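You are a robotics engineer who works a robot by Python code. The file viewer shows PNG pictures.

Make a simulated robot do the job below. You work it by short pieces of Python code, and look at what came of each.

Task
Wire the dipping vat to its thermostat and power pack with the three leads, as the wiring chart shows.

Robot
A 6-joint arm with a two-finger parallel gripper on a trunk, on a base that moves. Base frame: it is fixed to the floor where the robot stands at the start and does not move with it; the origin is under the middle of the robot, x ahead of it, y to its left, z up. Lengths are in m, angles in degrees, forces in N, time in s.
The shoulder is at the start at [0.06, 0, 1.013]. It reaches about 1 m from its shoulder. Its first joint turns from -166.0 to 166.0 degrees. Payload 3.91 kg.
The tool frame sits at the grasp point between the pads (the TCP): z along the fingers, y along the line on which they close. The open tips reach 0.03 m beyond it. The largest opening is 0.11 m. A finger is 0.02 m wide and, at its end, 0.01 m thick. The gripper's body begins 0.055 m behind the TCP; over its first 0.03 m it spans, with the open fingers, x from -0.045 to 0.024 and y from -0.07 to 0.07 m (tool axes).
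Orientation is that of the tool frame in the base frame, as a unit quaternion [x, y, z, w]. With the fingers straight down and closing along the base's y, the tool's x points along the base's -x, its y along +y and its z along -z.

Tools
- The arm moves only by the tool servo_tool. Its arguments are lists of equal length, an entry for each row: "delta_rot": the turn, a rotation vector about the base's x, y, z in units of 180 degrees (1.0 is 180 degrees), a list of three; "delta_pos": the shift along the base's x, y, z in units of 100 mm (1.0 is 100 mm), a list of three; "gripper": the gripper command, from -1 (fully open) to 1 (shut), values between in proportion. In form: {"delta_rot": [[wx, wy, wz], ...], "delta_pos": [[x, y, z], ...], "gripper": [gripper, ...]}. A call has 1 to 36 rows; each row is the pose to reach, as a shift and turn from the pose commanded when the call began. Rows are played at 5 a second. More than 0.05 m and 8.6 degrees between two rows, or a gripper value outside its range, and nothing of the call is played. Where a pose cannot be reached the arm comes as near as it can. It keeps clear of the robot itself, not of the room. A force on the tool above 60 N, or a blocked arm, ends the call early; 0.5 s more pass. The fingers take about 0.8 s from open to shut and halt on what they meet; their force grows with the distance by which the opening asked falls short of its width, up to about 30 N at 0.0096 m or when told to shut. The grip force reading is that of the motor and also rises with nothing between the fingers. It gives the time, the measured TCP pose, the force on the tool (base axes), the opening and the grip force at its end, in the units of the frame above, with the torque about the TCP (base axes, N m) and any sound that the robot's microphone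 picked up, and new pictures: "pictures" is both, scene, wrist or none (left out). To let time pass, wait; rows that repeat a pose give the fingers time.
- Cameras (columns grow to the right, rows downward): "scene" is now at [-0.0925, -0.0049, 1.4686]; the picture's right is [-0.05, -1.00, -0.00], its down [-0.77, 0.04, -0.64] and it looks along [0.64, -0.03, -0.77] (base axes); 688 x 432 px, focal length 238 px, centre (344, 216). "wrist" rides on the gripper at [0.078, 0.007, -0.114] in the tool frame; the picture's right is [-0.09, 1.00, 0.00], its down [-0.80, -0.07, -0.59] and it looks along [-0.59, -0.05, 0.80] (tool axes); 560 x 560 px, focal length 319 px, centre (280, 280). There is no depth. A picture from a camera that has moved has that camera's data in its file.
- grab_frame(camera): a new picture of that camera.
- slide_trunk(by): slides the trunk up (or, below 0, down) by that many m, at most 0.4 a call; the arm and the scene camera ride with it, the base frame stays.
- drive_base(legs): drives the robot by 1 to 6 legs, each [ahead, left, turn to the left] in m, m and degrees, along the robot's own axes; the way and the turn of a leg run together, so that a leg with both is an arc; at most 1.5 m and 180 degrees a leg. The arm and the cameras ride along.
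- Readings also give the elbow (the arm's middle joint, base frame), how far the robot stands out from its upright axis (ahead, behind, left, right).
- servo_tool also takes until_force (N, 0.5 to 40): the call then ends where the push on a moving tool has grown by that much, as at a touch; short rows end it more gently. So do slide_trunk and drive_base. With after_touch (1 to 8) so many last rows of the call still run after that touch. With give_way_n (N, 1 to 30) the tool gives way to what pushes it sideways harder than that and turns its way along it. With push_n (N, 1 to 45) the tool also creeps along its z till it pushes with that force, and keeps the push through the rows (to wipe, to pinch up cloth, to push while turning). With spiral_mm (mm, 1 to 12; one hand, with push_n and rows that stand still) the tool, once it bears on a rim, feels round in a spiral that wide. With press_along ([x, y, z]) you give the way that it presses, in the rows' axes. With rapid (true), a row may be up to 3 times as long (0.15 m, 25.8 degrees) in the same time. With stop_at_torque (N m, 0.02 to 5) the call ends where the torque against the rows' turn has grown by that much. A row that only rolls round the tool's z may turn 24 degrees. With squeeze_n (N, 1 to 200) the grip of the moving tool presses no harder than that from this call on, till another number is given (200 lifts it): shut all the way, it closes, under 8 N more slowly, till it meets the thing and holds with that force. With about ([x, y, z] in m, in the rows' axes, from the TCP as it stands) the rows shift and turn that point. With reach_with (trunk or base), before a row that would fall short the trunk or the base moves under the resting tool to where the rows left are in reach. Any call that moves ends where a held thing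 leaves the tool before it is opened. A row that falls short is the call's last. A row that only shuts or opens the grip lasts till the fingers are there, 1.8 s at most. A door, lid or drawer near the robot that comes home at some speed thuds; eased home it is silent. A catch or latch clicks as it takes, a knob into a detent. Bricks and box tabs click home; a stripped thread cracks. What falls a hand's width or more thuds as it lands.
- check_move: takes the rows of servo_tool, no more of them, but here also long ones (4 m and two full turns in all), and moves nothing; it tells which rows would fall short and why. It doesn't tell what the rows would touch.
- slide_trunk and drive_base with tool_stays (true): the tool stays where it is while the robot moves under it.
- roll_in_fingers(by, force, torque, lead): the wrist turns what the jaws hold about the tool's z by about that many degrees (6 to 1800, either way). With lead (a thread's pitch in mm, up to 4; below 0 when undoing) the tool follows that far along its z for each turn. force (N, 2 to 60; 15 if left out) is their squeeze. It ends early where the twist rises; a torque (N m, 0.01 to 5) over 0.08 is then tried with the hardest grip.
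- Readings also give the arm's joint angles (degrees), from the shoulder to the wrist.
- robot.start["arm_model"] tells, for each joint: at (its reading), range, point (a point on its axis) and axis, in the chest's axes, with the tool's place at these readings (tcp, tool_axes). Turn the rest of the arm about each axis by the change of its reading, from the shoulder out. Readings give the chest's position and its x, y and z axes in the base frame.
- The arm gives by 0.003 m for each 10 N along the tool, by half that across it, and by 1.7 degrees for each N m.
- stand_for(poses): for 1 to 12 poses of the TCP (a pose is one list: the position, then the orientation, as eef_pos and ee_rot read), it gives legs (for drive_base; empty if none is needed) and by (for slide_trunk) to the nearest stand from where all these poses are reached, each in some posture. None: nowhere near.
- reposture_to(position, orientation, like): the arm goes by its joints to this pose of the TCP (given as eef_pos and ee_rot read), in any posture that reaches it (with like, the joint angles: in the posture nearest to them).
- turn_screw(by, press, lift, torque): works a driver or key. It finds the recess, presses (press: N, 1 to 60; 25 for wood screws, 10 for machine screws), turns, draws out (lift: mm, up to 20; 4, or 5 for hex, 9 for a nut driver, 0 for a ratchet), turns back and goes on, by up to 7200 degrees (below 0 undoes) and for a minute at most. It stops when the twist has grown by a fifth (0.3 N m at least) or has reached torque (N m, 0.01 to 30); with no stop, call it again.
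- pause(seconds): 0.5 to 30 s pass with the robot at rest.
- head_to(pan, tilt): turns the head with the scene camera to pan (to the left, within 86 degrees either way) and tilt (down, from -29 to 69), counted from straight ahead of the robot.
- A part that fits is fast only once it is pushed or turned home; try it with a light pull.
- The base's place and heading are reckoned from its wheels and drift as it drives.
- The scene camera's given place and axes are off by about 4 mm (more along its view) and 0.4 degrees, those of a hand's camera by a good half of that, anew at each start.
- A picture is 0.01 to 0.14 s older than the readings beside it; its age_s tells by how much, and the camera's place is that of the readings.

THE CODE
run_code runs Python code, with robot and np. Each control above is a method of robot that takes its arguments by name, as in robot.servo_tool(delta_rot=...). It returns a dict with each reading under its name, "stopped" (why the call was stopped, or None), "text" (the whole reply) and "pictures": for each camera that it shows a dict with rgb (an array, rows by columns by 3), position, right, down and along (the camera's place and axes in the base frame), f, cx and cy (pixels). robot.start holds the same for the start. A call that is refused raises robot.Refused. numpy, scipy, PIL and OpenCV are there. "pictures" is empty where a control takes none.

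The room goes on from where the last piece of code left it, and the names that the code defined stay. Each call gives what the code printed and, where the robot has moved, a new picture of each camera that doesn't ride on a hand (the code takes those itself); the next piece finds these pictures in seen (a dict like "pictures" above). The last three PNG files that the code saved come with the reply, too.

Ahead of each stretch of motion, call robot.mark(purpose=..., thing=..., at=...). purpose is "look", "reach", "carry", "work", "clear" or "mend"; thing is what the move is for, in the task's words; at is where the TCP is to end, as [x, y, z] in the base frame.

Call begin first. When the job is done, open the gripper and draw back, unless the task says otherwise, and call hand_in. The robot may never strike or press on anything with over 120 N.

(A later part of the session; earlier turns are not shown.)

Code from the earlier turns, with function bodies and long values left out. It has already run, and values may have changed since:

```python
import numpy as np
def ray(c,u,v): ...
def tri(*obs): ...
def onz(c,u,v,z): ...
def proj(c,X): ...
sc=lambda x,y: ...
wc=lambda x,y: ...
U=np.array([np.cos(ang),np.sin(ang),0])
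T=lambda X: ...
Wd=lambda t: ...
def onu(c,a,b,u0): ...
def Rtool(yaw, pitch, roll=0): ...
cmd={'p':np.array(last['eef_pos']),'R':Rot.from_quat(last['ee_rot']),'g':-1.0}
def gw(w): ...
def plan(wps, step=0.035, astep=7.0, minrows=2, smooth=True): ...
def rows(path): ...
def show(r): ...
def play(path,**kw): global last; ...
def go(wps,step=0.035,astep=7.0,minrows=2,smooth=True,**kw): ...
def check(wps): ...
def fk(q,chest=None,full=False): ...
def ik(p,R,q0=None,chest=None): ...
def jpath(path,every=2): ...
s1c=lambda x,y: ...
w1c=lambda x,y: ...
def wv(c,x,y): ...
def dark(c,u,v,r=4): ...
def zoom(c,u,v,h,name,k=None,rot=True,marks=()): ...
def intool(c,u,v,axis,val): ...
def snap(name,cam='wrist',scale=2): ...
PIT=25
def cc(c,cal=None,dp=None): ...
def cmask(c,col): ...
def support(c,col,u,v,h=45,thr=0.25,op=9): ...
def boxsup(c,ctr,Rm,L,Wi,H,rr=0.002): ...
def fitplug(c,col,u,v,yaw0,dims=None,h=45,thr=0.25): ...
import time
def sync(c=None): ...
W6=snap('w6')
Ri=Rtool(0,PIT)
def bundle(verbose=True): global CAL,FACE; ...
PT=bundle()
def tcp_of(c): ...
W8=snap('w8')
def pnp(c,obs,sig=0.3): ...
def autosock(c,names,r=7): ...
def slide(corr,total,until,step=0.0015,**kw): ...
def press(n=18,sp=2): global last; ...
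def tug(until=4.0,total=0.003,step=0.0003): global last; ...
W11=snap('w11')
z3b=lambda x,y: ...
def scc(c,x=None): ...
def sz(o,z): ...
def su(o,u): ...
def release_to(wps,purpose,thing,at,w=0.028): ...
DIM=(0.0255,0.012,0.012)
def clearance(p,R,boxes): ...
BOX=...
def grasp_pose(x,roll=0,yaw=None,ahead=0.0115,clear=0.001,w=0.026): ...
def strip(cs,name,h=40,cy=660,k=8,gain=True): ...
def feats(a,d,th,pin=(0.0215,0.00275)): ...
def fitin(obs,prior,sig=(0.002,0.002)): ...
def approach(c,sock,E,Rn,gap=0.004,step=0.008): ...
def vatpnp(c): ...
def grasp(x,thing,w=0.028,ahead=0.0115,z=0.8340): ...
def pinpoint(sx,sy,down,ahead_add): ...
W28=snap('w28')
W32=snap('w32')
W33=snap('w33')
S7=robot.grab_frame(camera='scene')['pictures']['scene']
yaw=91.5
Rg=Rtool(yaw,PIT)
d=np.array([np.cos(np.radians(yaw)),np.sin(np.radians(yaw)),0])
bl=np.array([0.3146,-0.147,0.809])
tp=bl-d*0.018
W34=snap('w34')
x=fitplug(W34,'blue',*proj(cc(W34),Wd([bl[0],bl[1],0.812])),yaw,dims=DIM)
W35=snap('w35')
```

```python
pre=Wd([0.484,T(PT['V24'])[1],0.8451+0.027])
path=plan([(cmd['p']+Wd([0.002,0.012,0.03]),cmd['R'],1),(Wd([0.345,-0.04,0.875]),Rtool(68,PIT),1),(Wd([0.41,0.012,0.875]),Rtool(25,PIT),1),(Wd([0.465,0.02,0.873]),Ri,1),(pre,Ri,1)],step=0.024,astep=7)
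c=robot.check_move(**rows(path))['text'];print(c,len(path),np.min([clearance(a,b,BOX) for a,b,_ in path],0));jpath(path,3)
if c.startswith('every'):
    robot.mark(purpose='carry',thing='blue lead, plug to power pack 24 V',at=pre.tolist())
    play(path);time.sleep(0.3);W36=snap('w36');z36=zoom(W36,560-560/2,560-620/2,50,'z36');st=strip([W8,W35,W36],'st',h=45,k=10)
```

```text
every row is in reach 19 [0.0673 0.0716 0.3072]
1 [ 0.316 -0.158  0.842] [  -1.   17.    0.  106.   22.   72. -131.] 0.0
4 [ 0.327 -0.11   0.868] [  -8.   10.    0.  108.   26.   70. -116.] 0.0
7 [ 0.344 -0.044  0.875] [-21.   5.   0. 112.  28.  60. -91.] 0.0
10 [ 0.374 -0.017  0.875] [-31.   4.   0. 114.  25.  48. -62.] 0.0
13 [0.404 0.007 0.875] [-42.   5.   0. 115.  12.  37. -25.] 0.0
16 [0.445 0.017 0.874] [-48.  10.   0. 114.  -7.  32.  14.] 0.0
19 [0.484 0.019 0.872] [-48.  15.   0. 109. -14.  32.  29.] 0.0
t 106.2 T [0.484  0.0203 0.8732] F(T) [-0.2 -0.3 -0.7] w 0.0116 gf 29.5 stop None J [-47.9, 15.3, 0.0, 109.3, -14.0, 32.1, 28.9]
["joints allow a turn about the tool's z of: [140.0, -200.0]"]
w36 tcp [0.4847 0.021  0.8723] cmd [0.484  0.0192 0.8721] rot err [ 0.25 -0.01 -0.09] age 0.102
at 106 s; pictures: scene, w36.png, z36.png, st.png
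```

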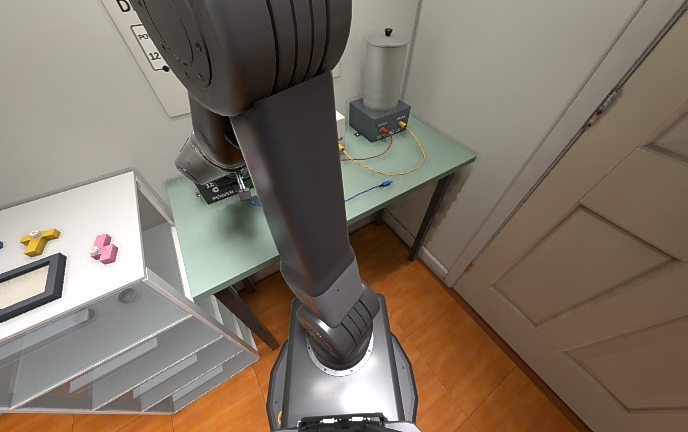

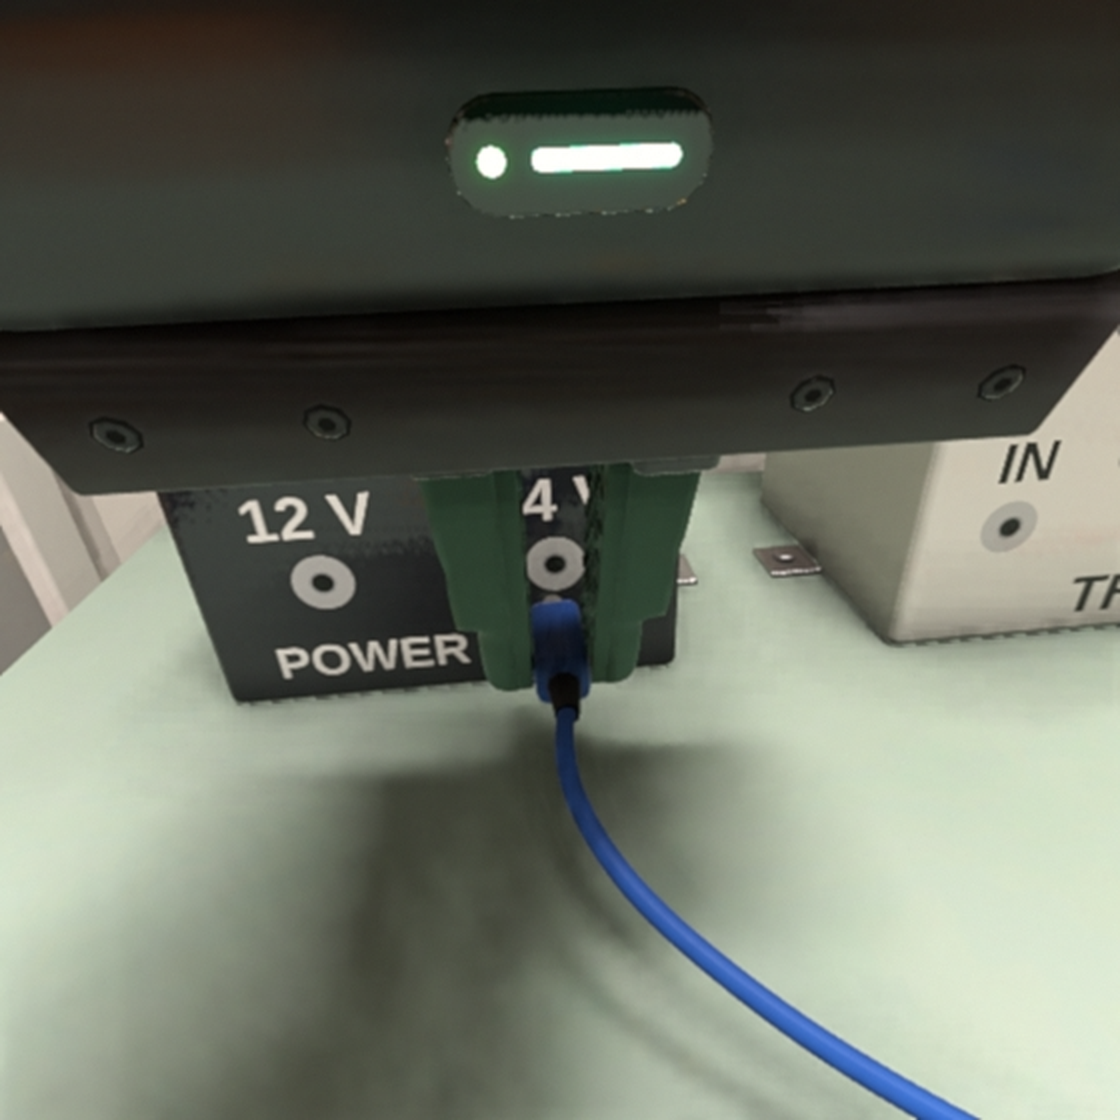

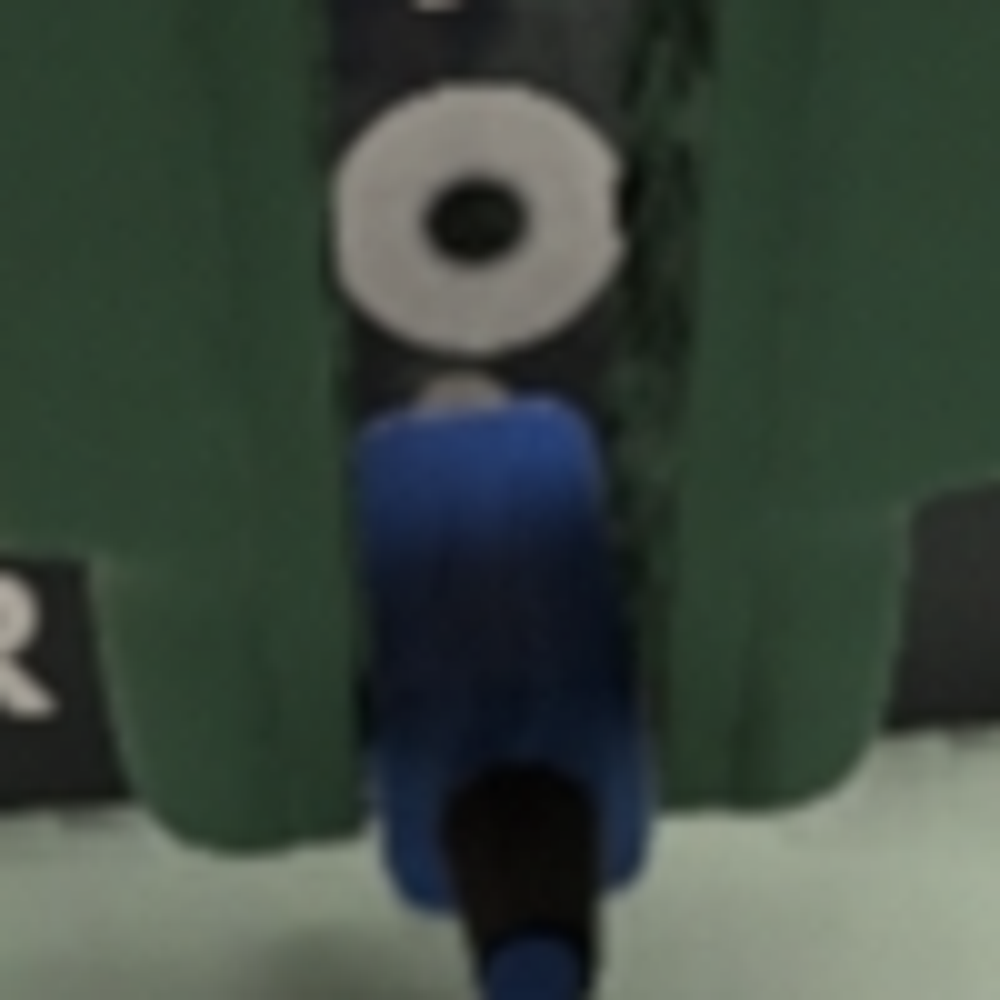

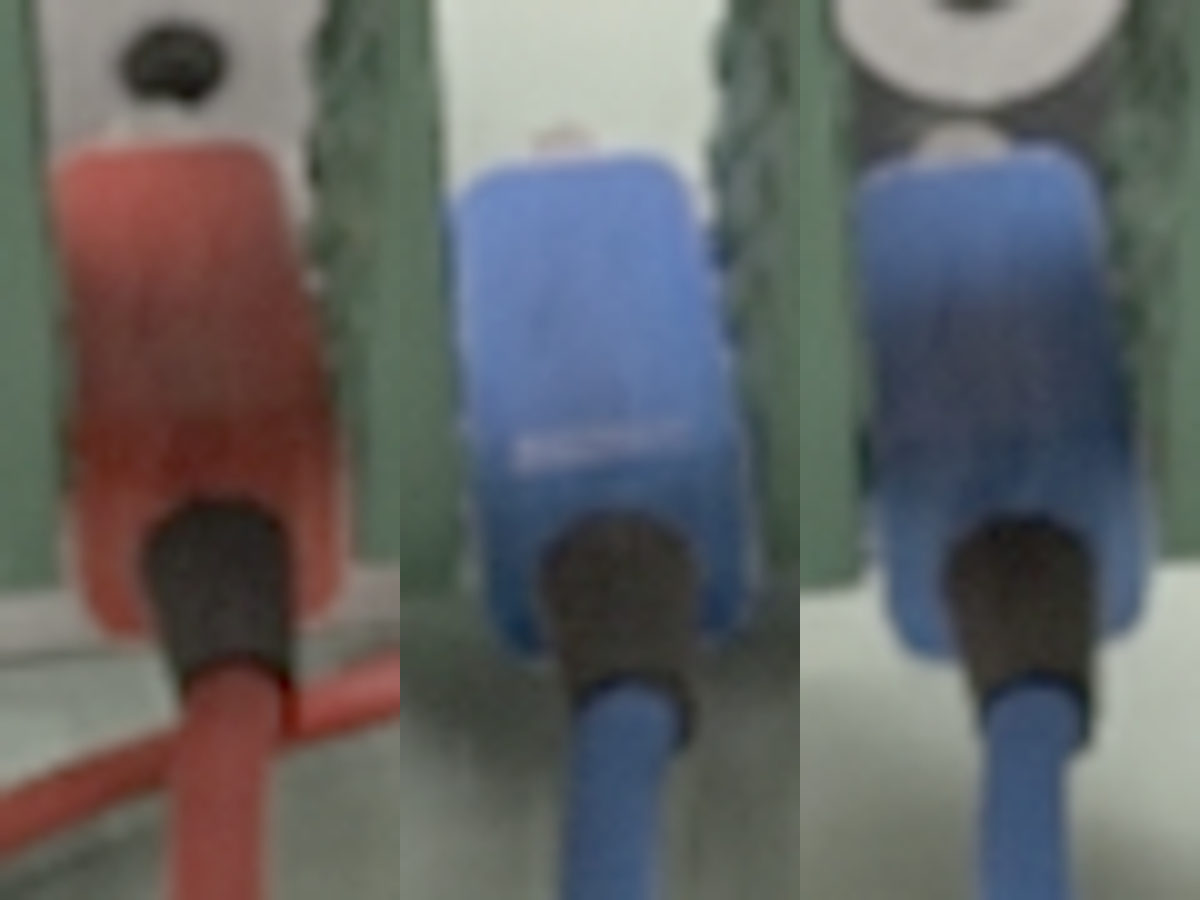

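```python
E5=pinpoint(165,171,0.0275,0.0022)
pnp(W36,[(PT['V24'],z36(475,221)[1:]),(PT['V12'],dark(*wv(W36,323,582),r=8)[1:]),(PT['IN'],dark(*wv(W36,1009,526),r=8)[1:])])
robot.mark(purpose='work',thing='blue lead, push plug into 24 V',at=(PT['V24']+U*0.009-Ri.apply(E5)).tolist())
approach(W36,'V24',E5,Ri,gap=0.0045)
time.sleep(0.3);W37=snap('w37');z37=zoom(W37,560-555/2,560-590/2,30,'z37')
```

```text
E (ahead,left,up) [ 0.0361 -0.0002 -0.0275]
pnp [0.4865 0.0214 0.873 ] dp [1.8271 0.3904 0.7044] [ 0.0641 -0.0343 -0.0104] res [ 0.1 -0.  -0.1  0.1  0.  -0. ]
move [ 0.0151 -0.002  -0.0004]
turn [-0.3136  0.0401  0.1024]
t 108.0 T [0.4992 0.0185 0.8726] F(T) [-0.4 -0.1 -0.5] w 0.0116 gf 30.5 stop None J [-46.9, 17.1, 0.0, 106.9, -13.0, 32.6, 27.0]
["joints allow a turn about the tool's z of: [140.0, -200.0]"]
w37 tcp [0.5002 0.0188 0.8721] cmd [0.4991 0.0171 0.8717] rot err [ 0.15  0.03 -0.02] age 0.113
at 108 s; pictures: scene, w37.png, z37.png
```

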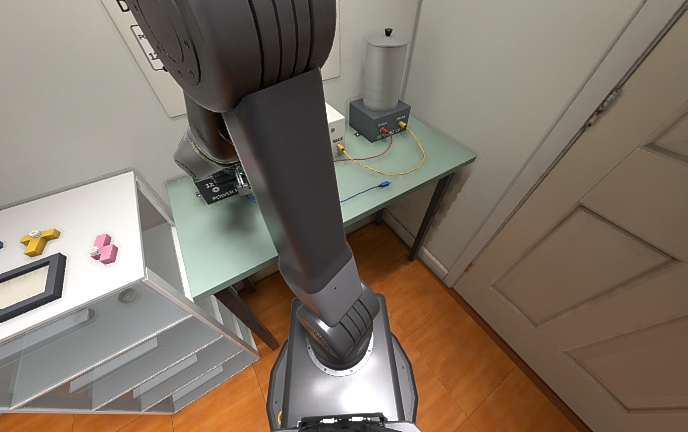

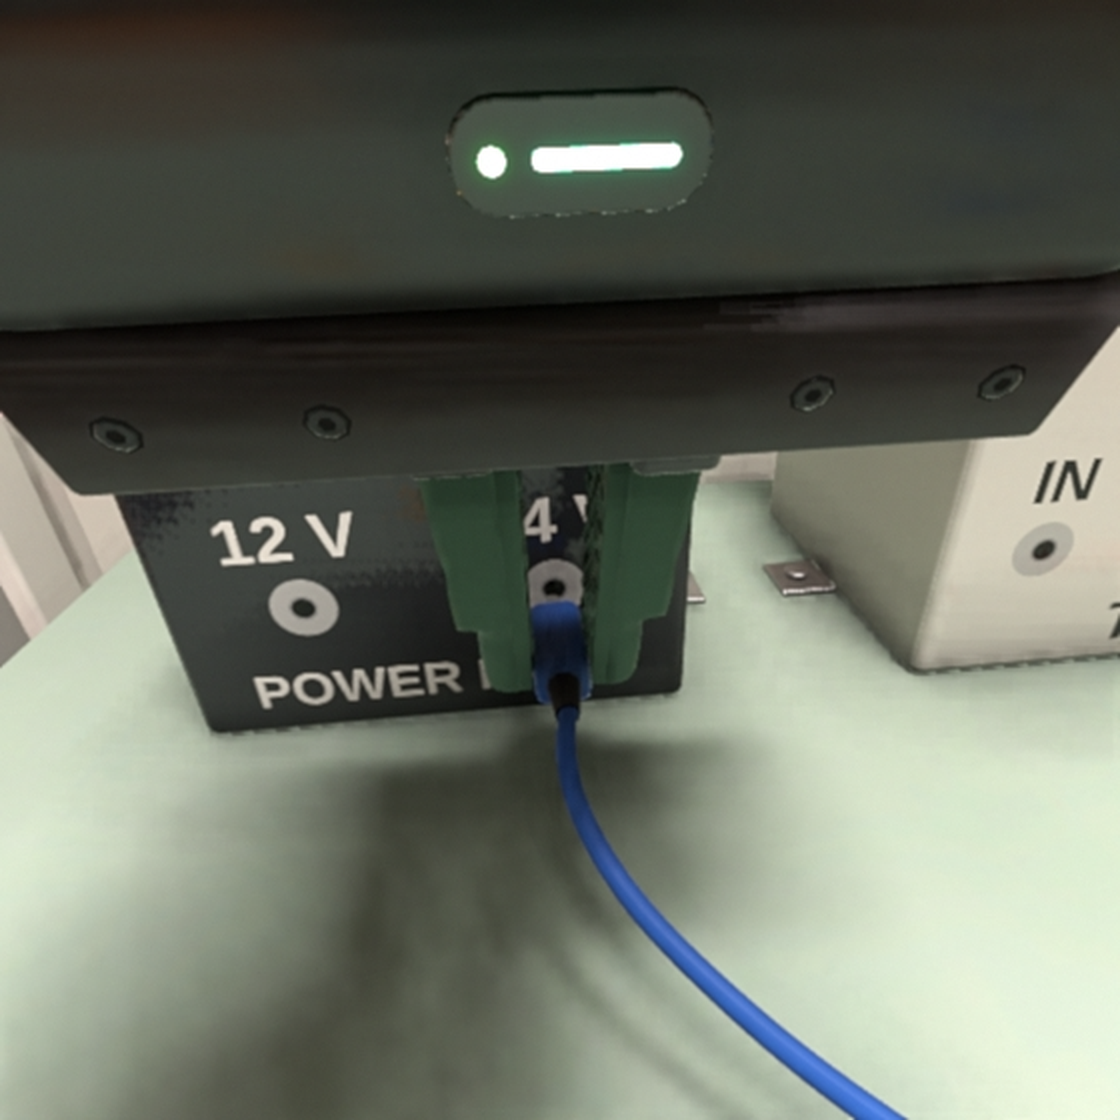

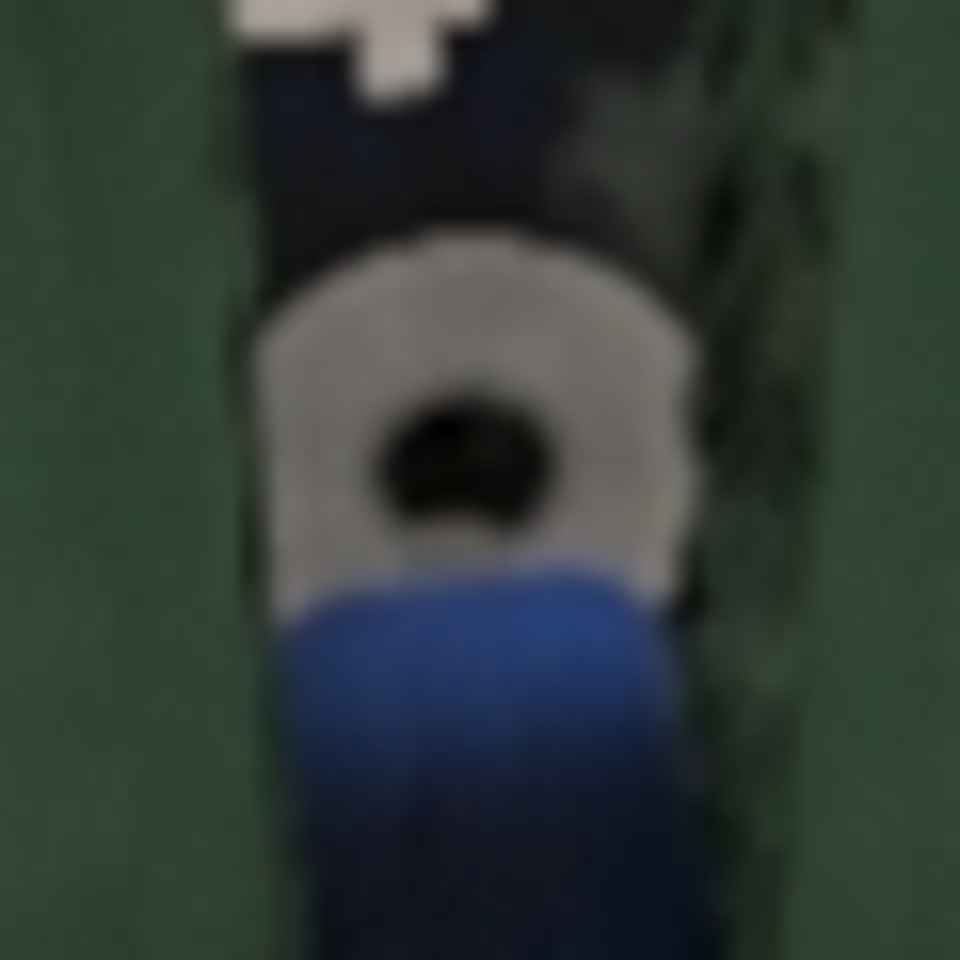

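```python
pnp(W37,[(PT['V24'],z37(466,470)[1:]),(PT['V12'],dark(*wv(W37,303,607),r=8)[1:]),(PT['IN'],dark(*wv(W37,1043,549),r=8)[1:])])
p37,R37=tcp_of(W37);d=T(PT['V24']-p37-R37.apply(E5));print('diff',d)
r=slide((float(np.clip(d[1],-.001,.001)),float(np.clip(d[2],-.001,.001))*0.7),0.016,5)
time.sleep(0.3);W38=snap('w38');z38=zoom(W38,560-555/2,560-590/2,30,'z38')
print('moved',T(W38['tcp']-W37['tcp']))
```

```text
pnp [0.5022 0.0201 0.8722] dp [2.0489 1.2568 0.1044] [-0.0218 -0.0175  0.047 ] res [ 0.1 -0.  -0.1  0.   0.   0. ]
diff [ 0.0039 -0.0008  0.0004]
t 110.1 T [0.5071 0.0174 0.8731] F(T) [1.3 2.3 0.5] w 0.0116 gf 30.2 stop stopped in row 8: the force on the tool changed by as much as was asked; the commanded pose now lies on the row's line, as far along as the tool got J [-46.4, 17.9, 0.0, 105.7, -12.4, 32.7, 25.8]
["joints allow a turn about the tool's z of: [140.0, -200.0]", "stopped in row 8: the force on the tool changed by as much as was asked; the commanded pose now lies on the row's line, as far along as the tool got"]
stopped in row 8: the force on the tool changed by as much as was asked; the commanded pose now lies on the row's line, as far along as the tool got torque [ 0.0151 -0.0545  0.06  ]
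w38 tcp [0.5082 0.0184 0.8728] cmd [0.5071 0.0174 0.8731] rot err [-0.11  0.07 -0.02] age 0.109
moved [ 0.008  -0.0004  0.0007]
at 110 s; pictures: scene, w38.png, z38.png
```

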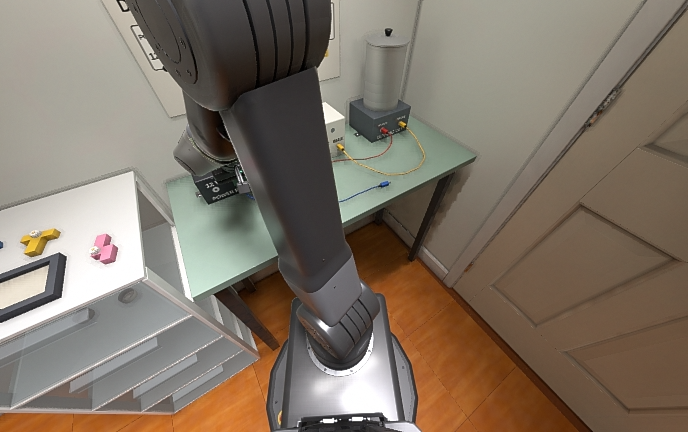

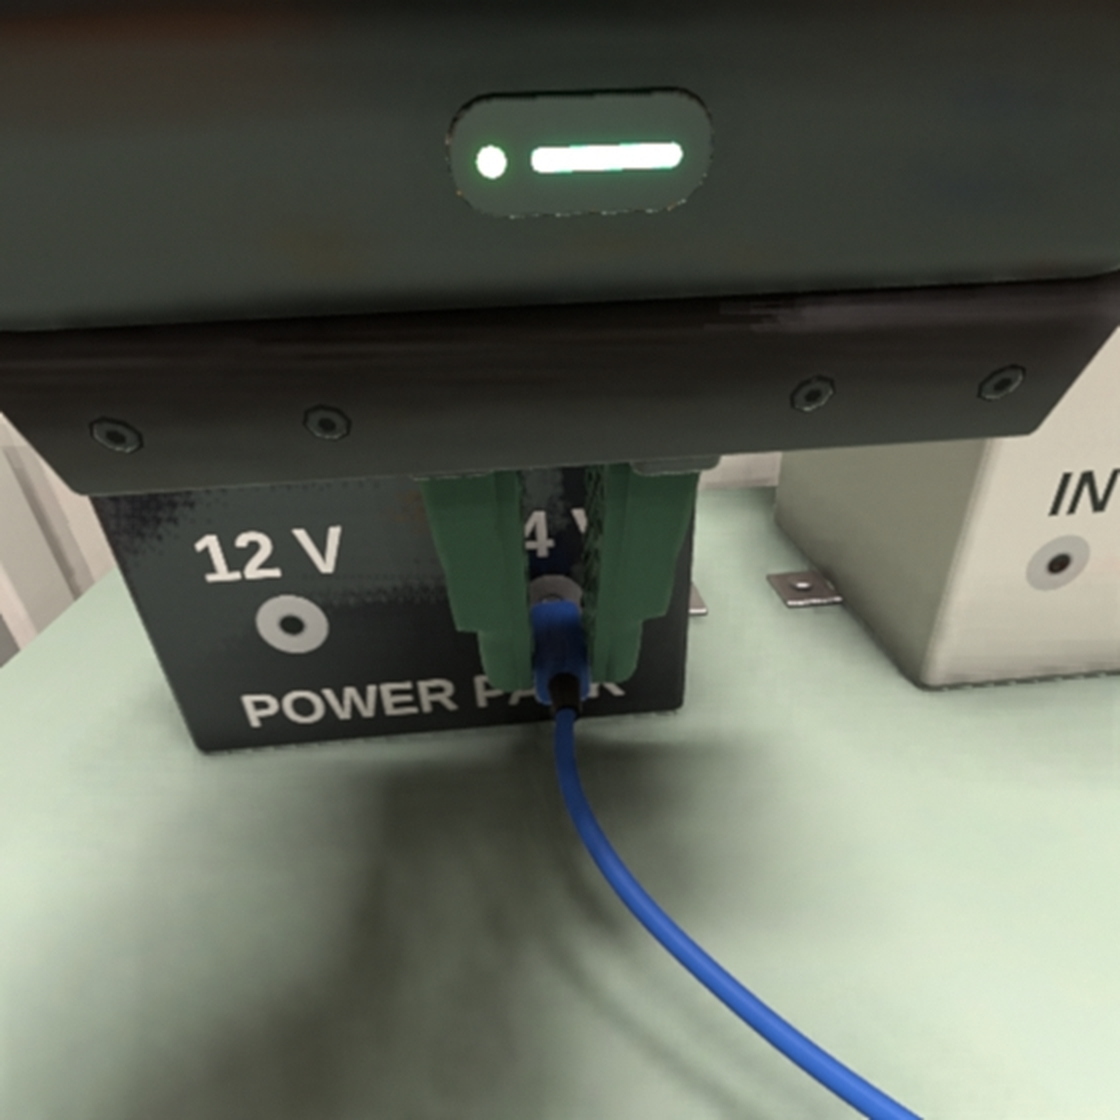

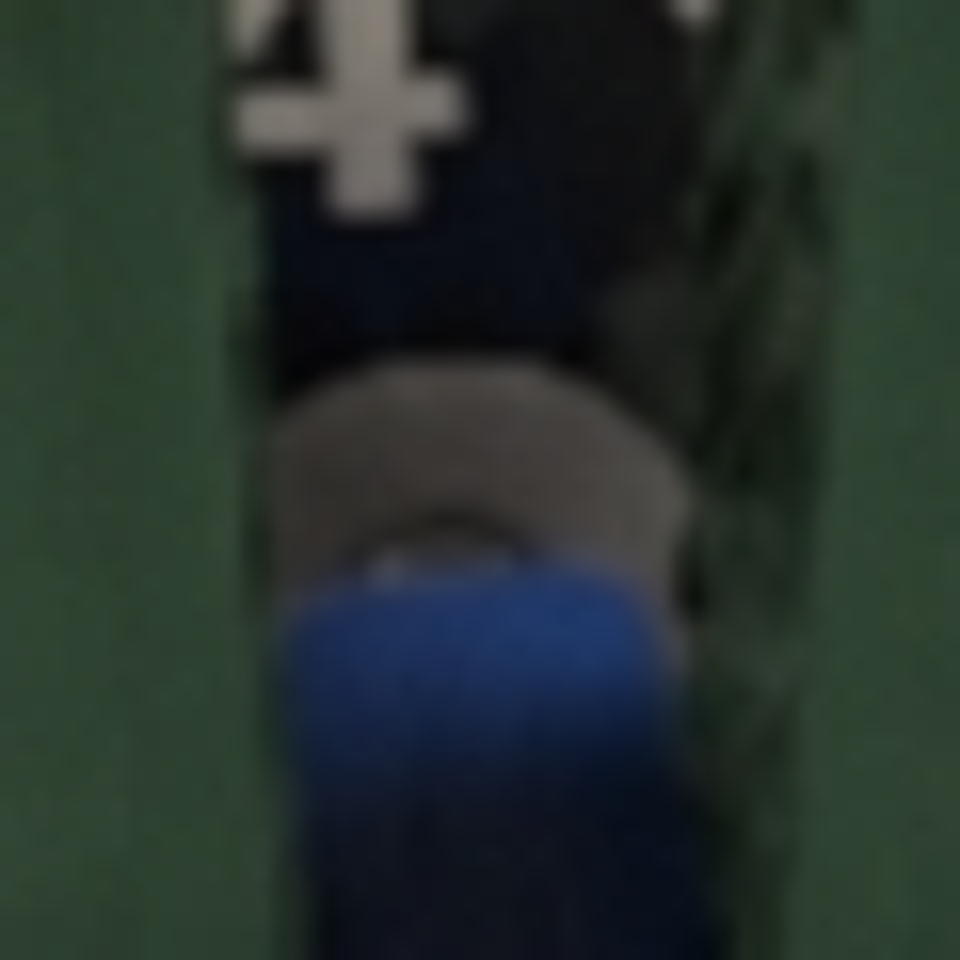

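```python
r=slide((0.0003,0.0),0.020,15,step=0.002)
time.sleep(0.3);W39=snap('w39')
print('moved',T(W39['tcp']-W38['tcp']))
st=strip([W11,W38,W39],'st',h=45,k=10)
```

```text
t 112.4 T [0.5146 0.0175 0.8729] F(T) [-4.5  2.1  0. ] w 0.0116 gf 29.9 stop stopped in row 9: the force on the tool changed by as much as was asked; the commanded pose now lies on the row's line, as far along as the tool got J [-45.9, 18.9, 0.0, 103.9, -11.0, 34.0, 24.2]
["joints allow a turn about the tool's z of: [140.0, -190.0]", 'heard: snap', "stopped in row 9: the force on the tool changed by as much as was asked; the commanded pose now lies on the row's line, as far along as the tool got"]
stopped in row 9: the force on the tool changed by as much as was asked; the commanded pose now lies on the row's line, as far along as the tool got torque [0.0519 0.0511 0.02  ]
w39 tcp [0.5161 0.0184 0.8732] cmd [0.5146 0.0175 0.8729] rot err [-0.04 -0.06 -0.03] age 0.125
moved [0.008  0.     0.0004]
at 112 s; pictures: scene, w39.png, st.png
```

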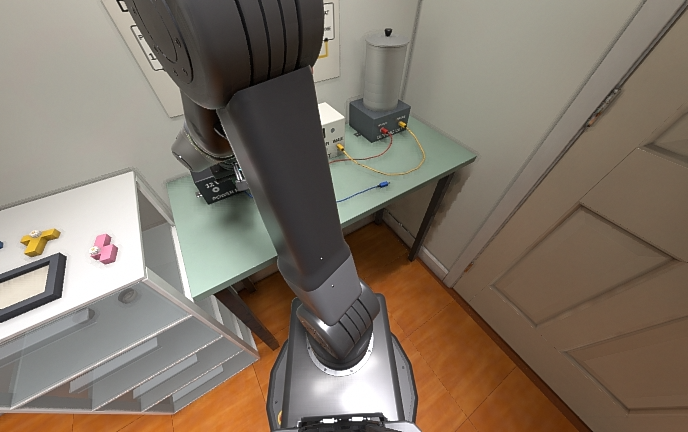

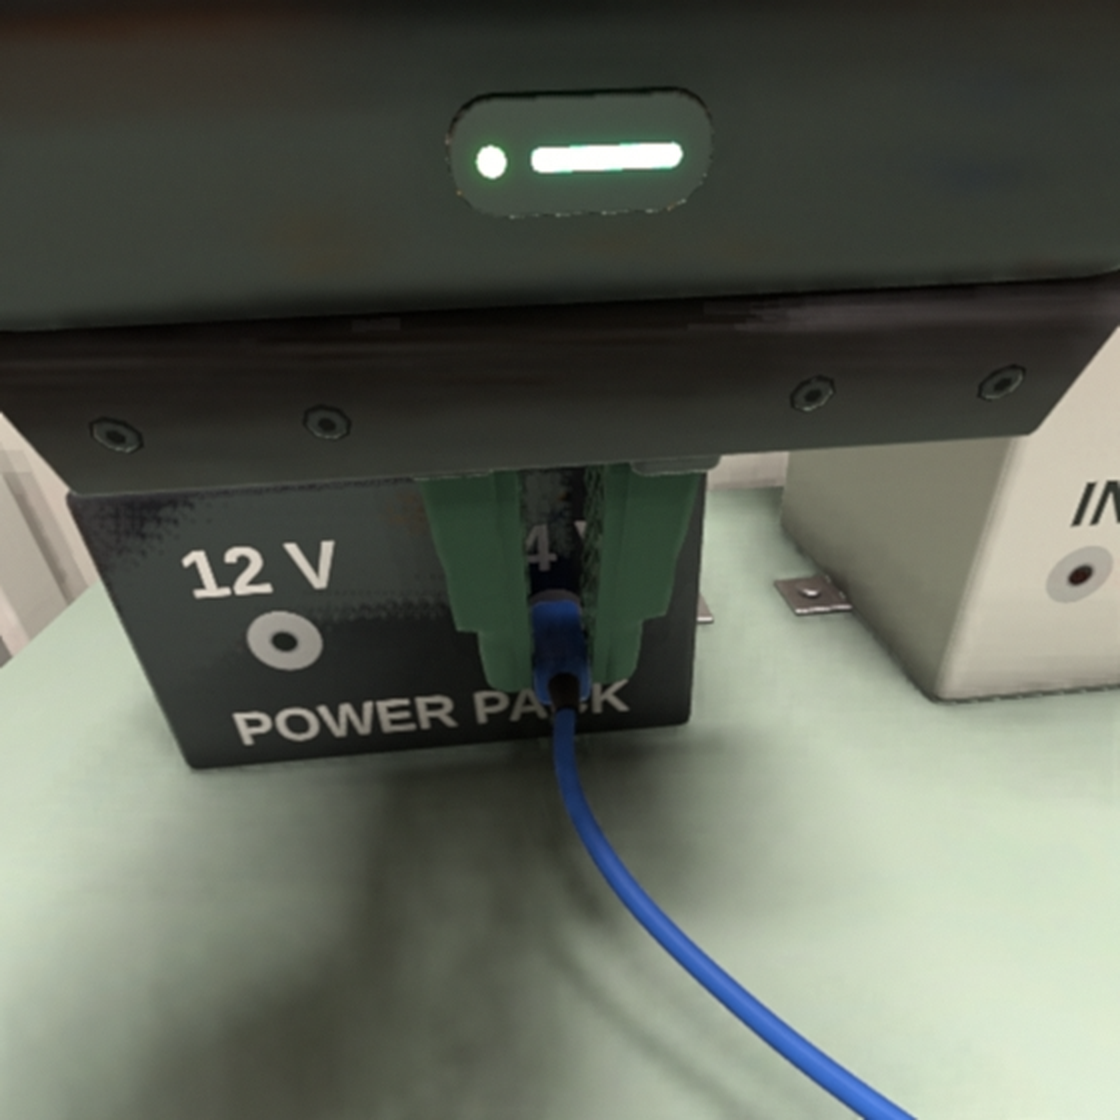

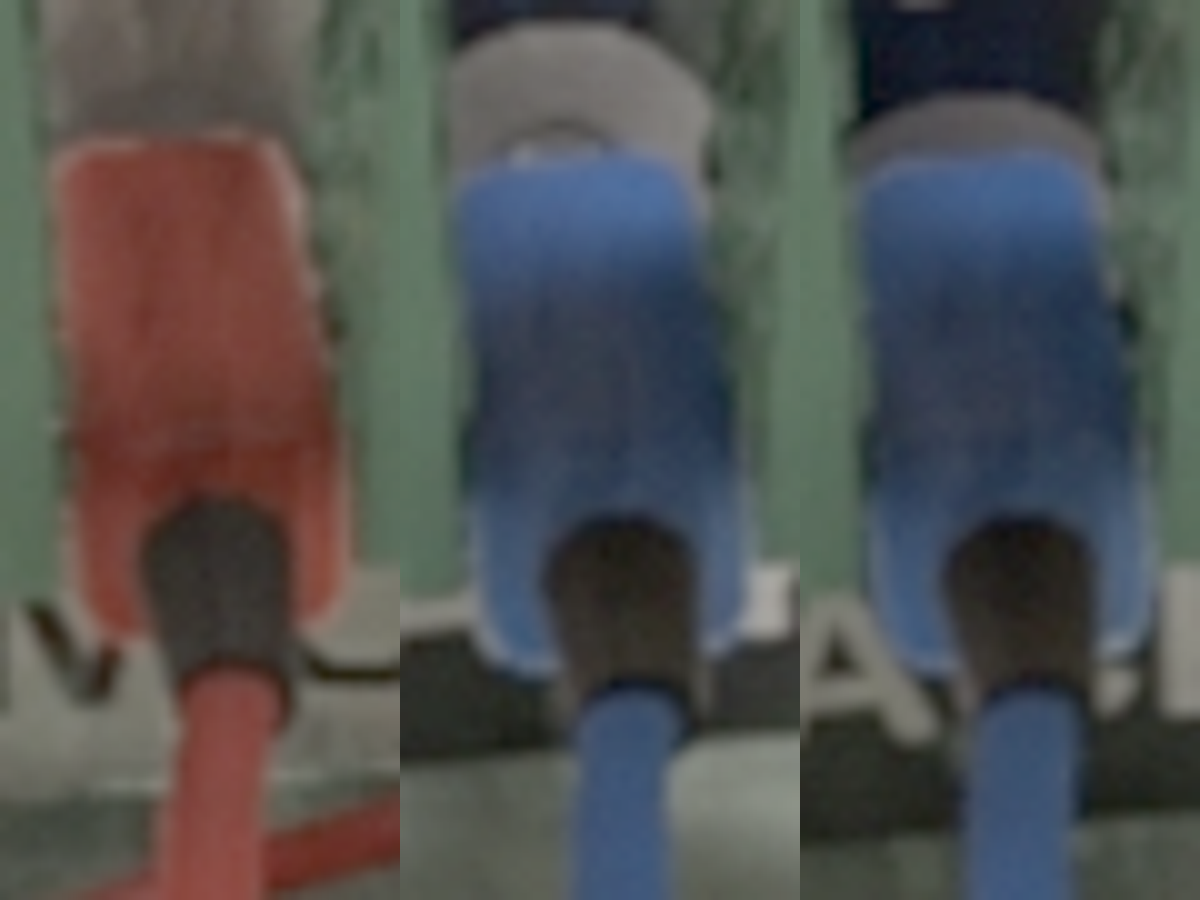

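```python
robot.mark(purpose='work',thing='blue lead, light pull on the plug in 24 V',at=(W39['tcp']-U*0.001).tolist())
r=tug(7.0,0.005,0.0005)
time.sleep(0.2);W40=snap('w40');st=strip([W39,W40],'st',h=45,k=10)
S8=robot.grab_frame(camera='scene')['pictures']['scene']
z8s=zoom(S8,380,165,50,'s8',rot=False)
```

```text
t 114.8 T [0.5144 0.0176 0.8726] F(T) [ 2.4  0.5 -0.6] w 0.0116 gf 29.8 stop stopped in row 10: the force on the tool changed by as much as was asked; the commanded pose now lies on the row's line, as far along as the tool got J [-46.1, 18.7, 0.0, 104.5, -12.1, 33.1, 25.1]
["joints allow a turn about the tool's z of: [140.0, -190.0]", "stopped in row 10: the force on the tool changed by as much as was asked; the commanded pose now lies on the row's line, as far along as the tool got"]
w40 tcp [0.5154 0.0181 0.8735] cmd [0.5146 0.0175 0.8729] rot err [-0.15 -0.65  0.06] age 0.103
at 115 s; pictures: scene, w40.png, st.png, s8.png
```

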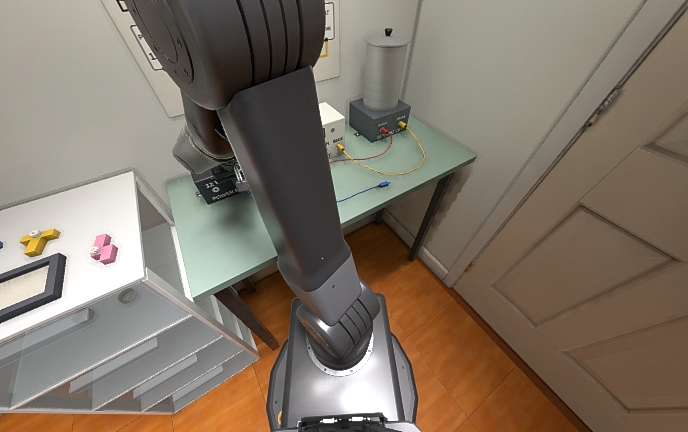

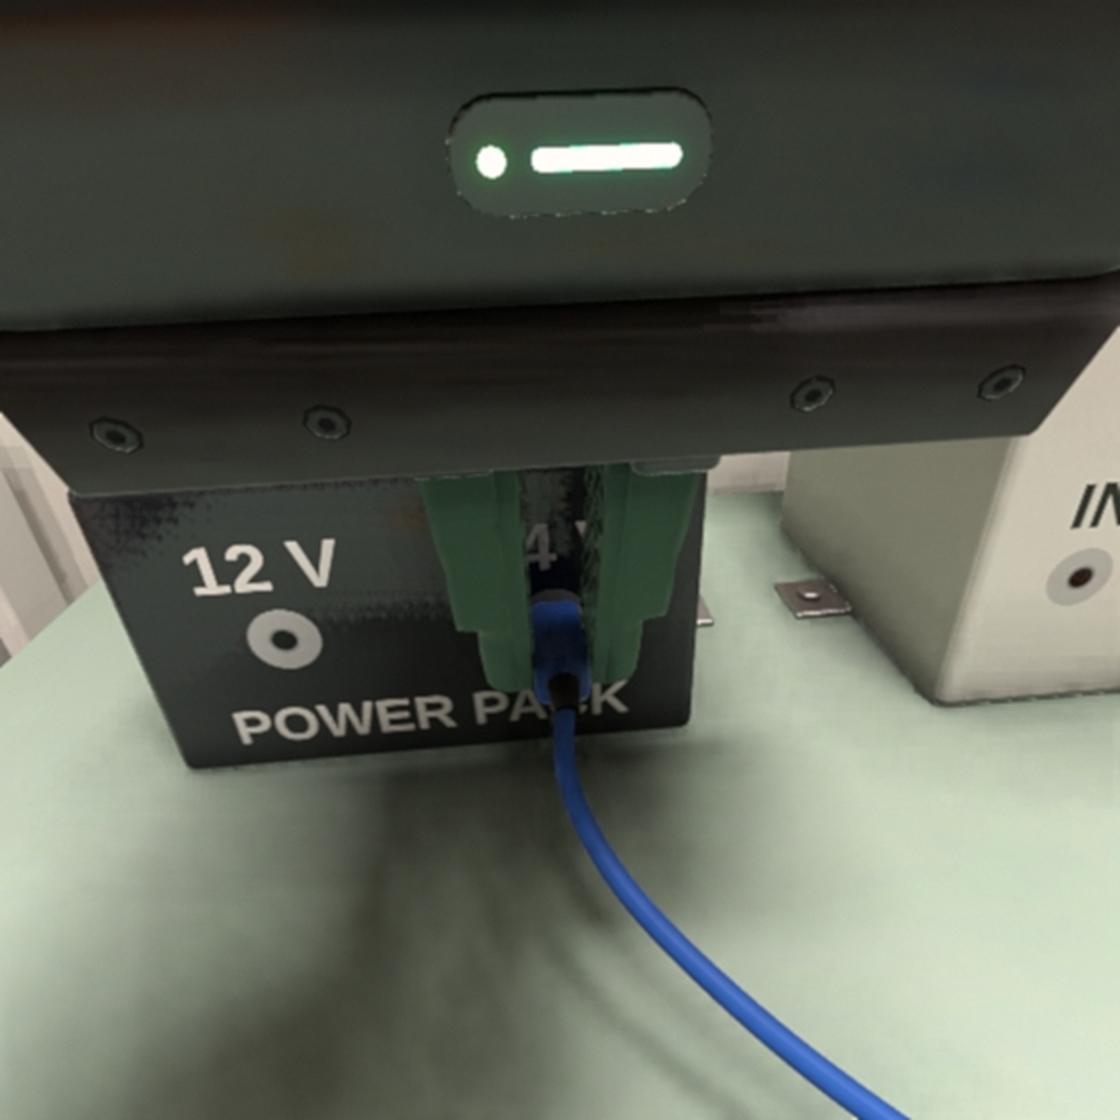

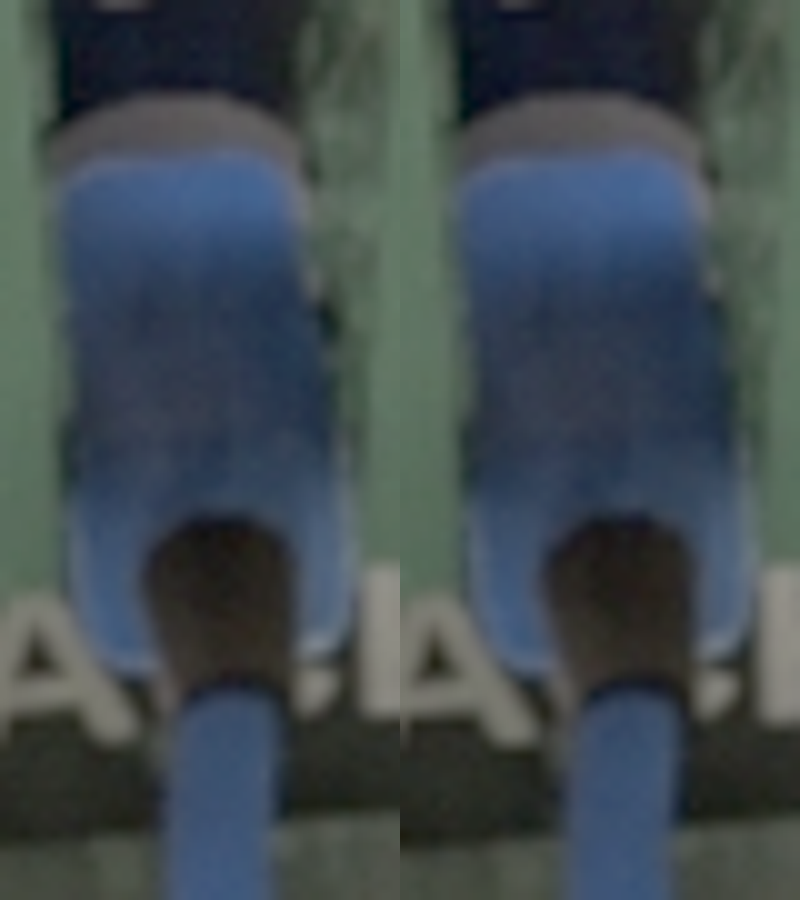

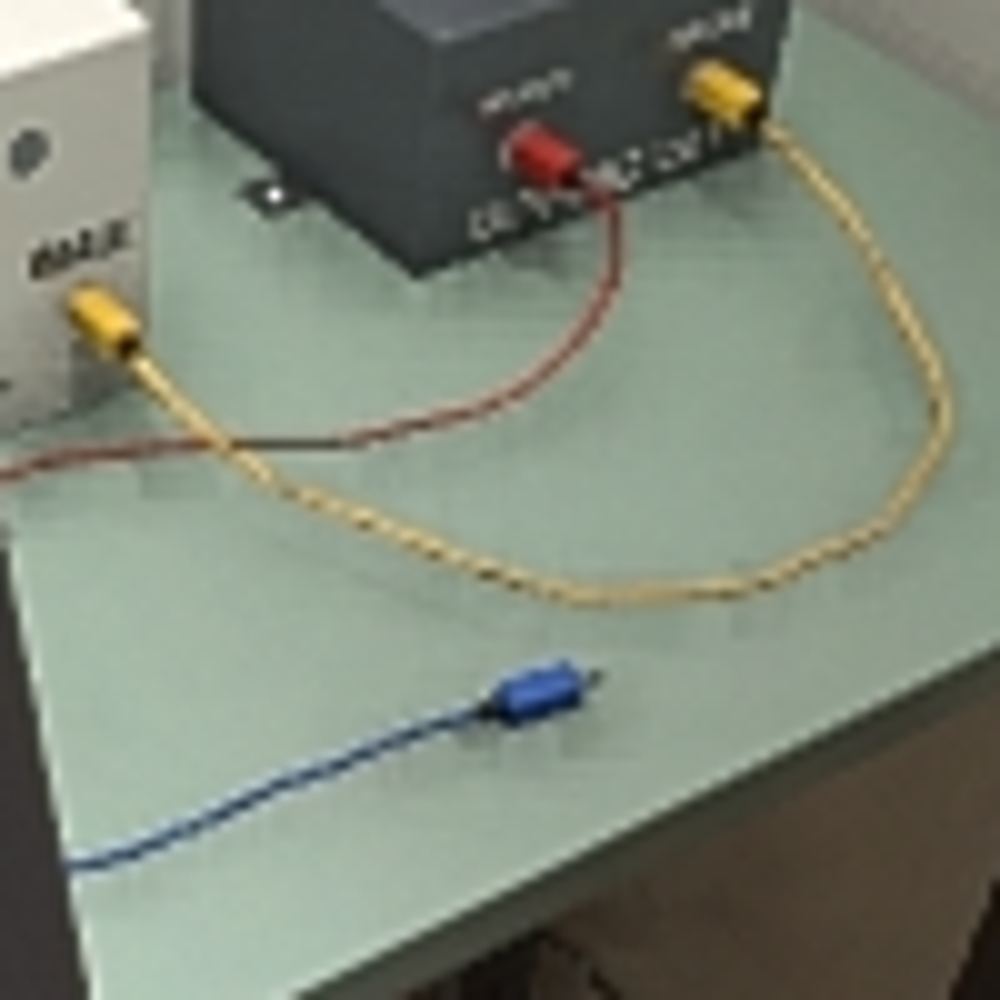

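```python
br=sz(z8s(541,693),0.809);bs=sz(z8s(472,713),0.809);bt=sz(z8s(602,676),0.809)
yaw=np.degrees(np.arctan2(*(bt-bs)[[1,0]]));print(br,yaw,'yellow near',[sz(z8s(*a),0.806) for a in [(480,570),(570,597),(660,597)]])
cmd.update(p=Wd([0.5135,0.0175,0.873]),R=Ri)
Rg=Rtool(yaw,PIT);d=np.array([np.cos(np.radians(yaw)),np.sin(np.radians(yaw)),0])
tp=br-d*0.018;tp[2]=0.872
release_to([(Wd([0.45,-0.13,0.935]),Rtool(-28,PIT),gw(0.026)),(Wd([0.36,-0.32,0.91]),Rtool(yaw+10,PIT),gw(0.026)),(Wd(tp),Rg,gw(0.026))],'reach',('blue lead, plug in 24 V','blue lead, right plug'),Wd([*(br-d*0.0115)[:2],0.834]))
time.sleep(0.3);W41=snap('w41')
x=fitplug(W41,'blue',*proj(cc(W41),Wd([br[0],br[1],0.812])),yaw,dims=DIM)
```

```text
[ 0.3278 -0.3647  0.809 ] -100.63253314881503 yellow near [array([ 0.3888, -0.3878,  0.806 ]), array([ 0.3618, -0.4046,  0.806 ]), array([ 0.3458, -0.4298,  0.806 ])]
every row is in reach 20
1 [0.514 0.017 0.873] [-46.  19.   0. 105. -13.  33.  26.] 0.0
5 [ 0.478 -0.038  0.918] [-41.  10.   0. 106. -14.  41.  31.] 0.0
9 [ 0.442 -0.147  0.933] [-28.   7.   0. 108. -19.  45.  43.] 0.0
13 [ 0.403 -0.229  0.922] [-18.   9.   0. 109. -25.  48.  64.] 0.0
17 [ 0.364 -0.311  0.911] [ -6.  14.   0. 106. -29.  52.  81.] 0.0
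20 [ 0.331 -0.347  0.872] [  0.  19.   0. 108. -32.  49.  91.] 0.0
t 115.8 T [0.5139 0.0178 0.8725] F(T) [ 1.3  0.3 -0.1] w 0.0279 gf 0.1 stop None J [-46.0, 18.7, 0.0, 104.6, -12.0, 33.1, 24.9]
['mean force: [0.16, 0.42, -0.7]', "joints allow a turn about the tool's z of: [140.0, -190.0]"]
t 120.3 T [ 0.3321 -0.3497  0.8727] F(T) [ 0.6  0.  -0.1] w 0.0266 gf 0.0 stop None J [0.5, 19.0, 0.0, 107.6, -32.0, 49.0, 90.9]
["joints allow a turn about the tool's z of: [80.0, -260.0]"]
w41 tcp [ 0.3339 -0.3506  0.8737] cmd [ 0.3311 -0.347   0.872 ] rot err [-0.19 -0.09  0.09] age 0.105
blue [   0.3318   -0.3632 -100.1042] rms 0.41
at 120 s; pictures: scene, w41.png
```

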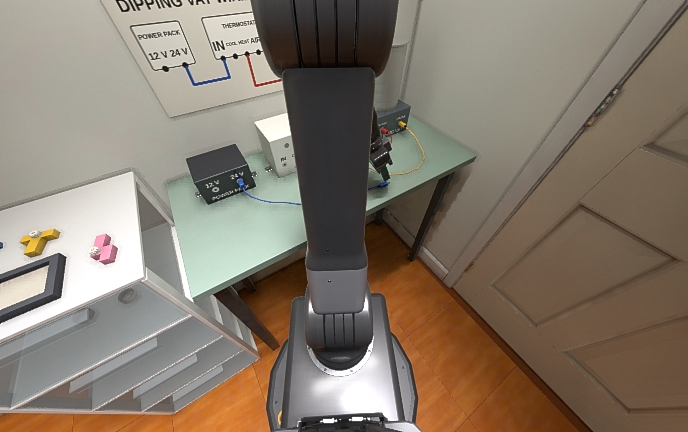

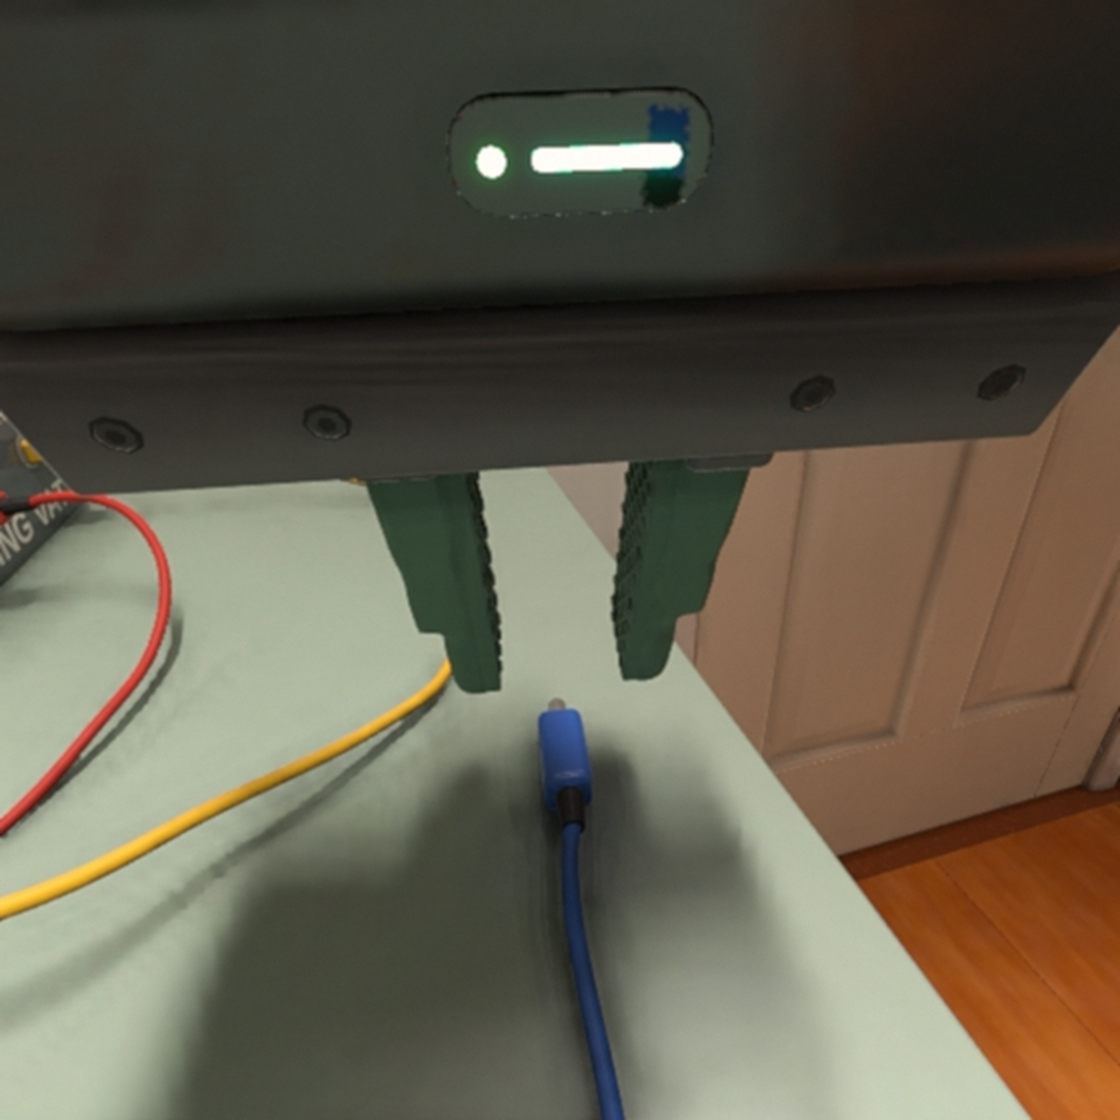

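```python
x[0]-=0.001
p,Rg=grasp_pose(x,0,None,ahead=0.0122);p[2]=0.8332;print(T(p))
robot.mark(purpose='reach',thing='blue lead, right plug',at=p.tolist())
r=play(plan([(p+[0,0,0.016],Rg,gw(0.026)),(p,Rg,gw(0.026))],step=0.005,smooth=False),until_force=4)
W42=snap('w42')
x2=fitplug(W42,'blue',*proj(cc(W42),Wd([x[0],x[1],0.812])),x[2],dims=DIM)
d=np.array([np.cos(np.radians(x[2])),np.sin(np.radians(x[2]))]);ah=(x2[:2]-T(W42['tcp'])[:2])@d;print('ahead',ah)
if not r['stopped'] and 0.0085<ah<0.0145:
    play([(cmd['p'],Rg,1.0)]);time.sleep(0.2);W43=snap('w43');st=strip([W35,W42,W43],'st',h=45,k=10)
```

```text
[ 0.3329 -0.3512  0.8332]
t 122.4 T [ 0.3338 -0.3511  0.8329] F(T) [-0.6 -1.1 -0.3] w 0.0266 gf 0.1 stop None J [1.0, 23.5, 0.0, 110.6, -36.1, 42.4, 95.8]
["joints allow a turn about the tool's z of: [70.0, -260.0]"]
w42 tcp [ 0.3354 -0.3521  0.8334] cmd [ 0.3329 -0.3512  0.8332] rot err [-0.1   0.06  0.11] age 0.131
blue [  0.3304  -0.3617 -99.8896] rms 0.57
ahead 0.010270658172033173
t 123.2 T [ 0.3334 -0.3511  0.8328] F(T) [-0.4 -0.2 -0.5] w 0.012 gf 30.1 stop None J [1.1, 23.5, 0.0, 110.6, -36.0, 42.4, 95.8]
['mean force: [0.13, 0.05, -0.28]', "joints allow a turn about the tool's z of: [70.0, -260.0]"]
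w43 tcp [ 0.3351 -0.3522  0.8333] cmd [ 0.3329 -0.3512  0.8332] rot err [-0.07  0.09  0.11] age 0.129
at 123 s; pictures: scene, w42.png, w43.png, st.png
```

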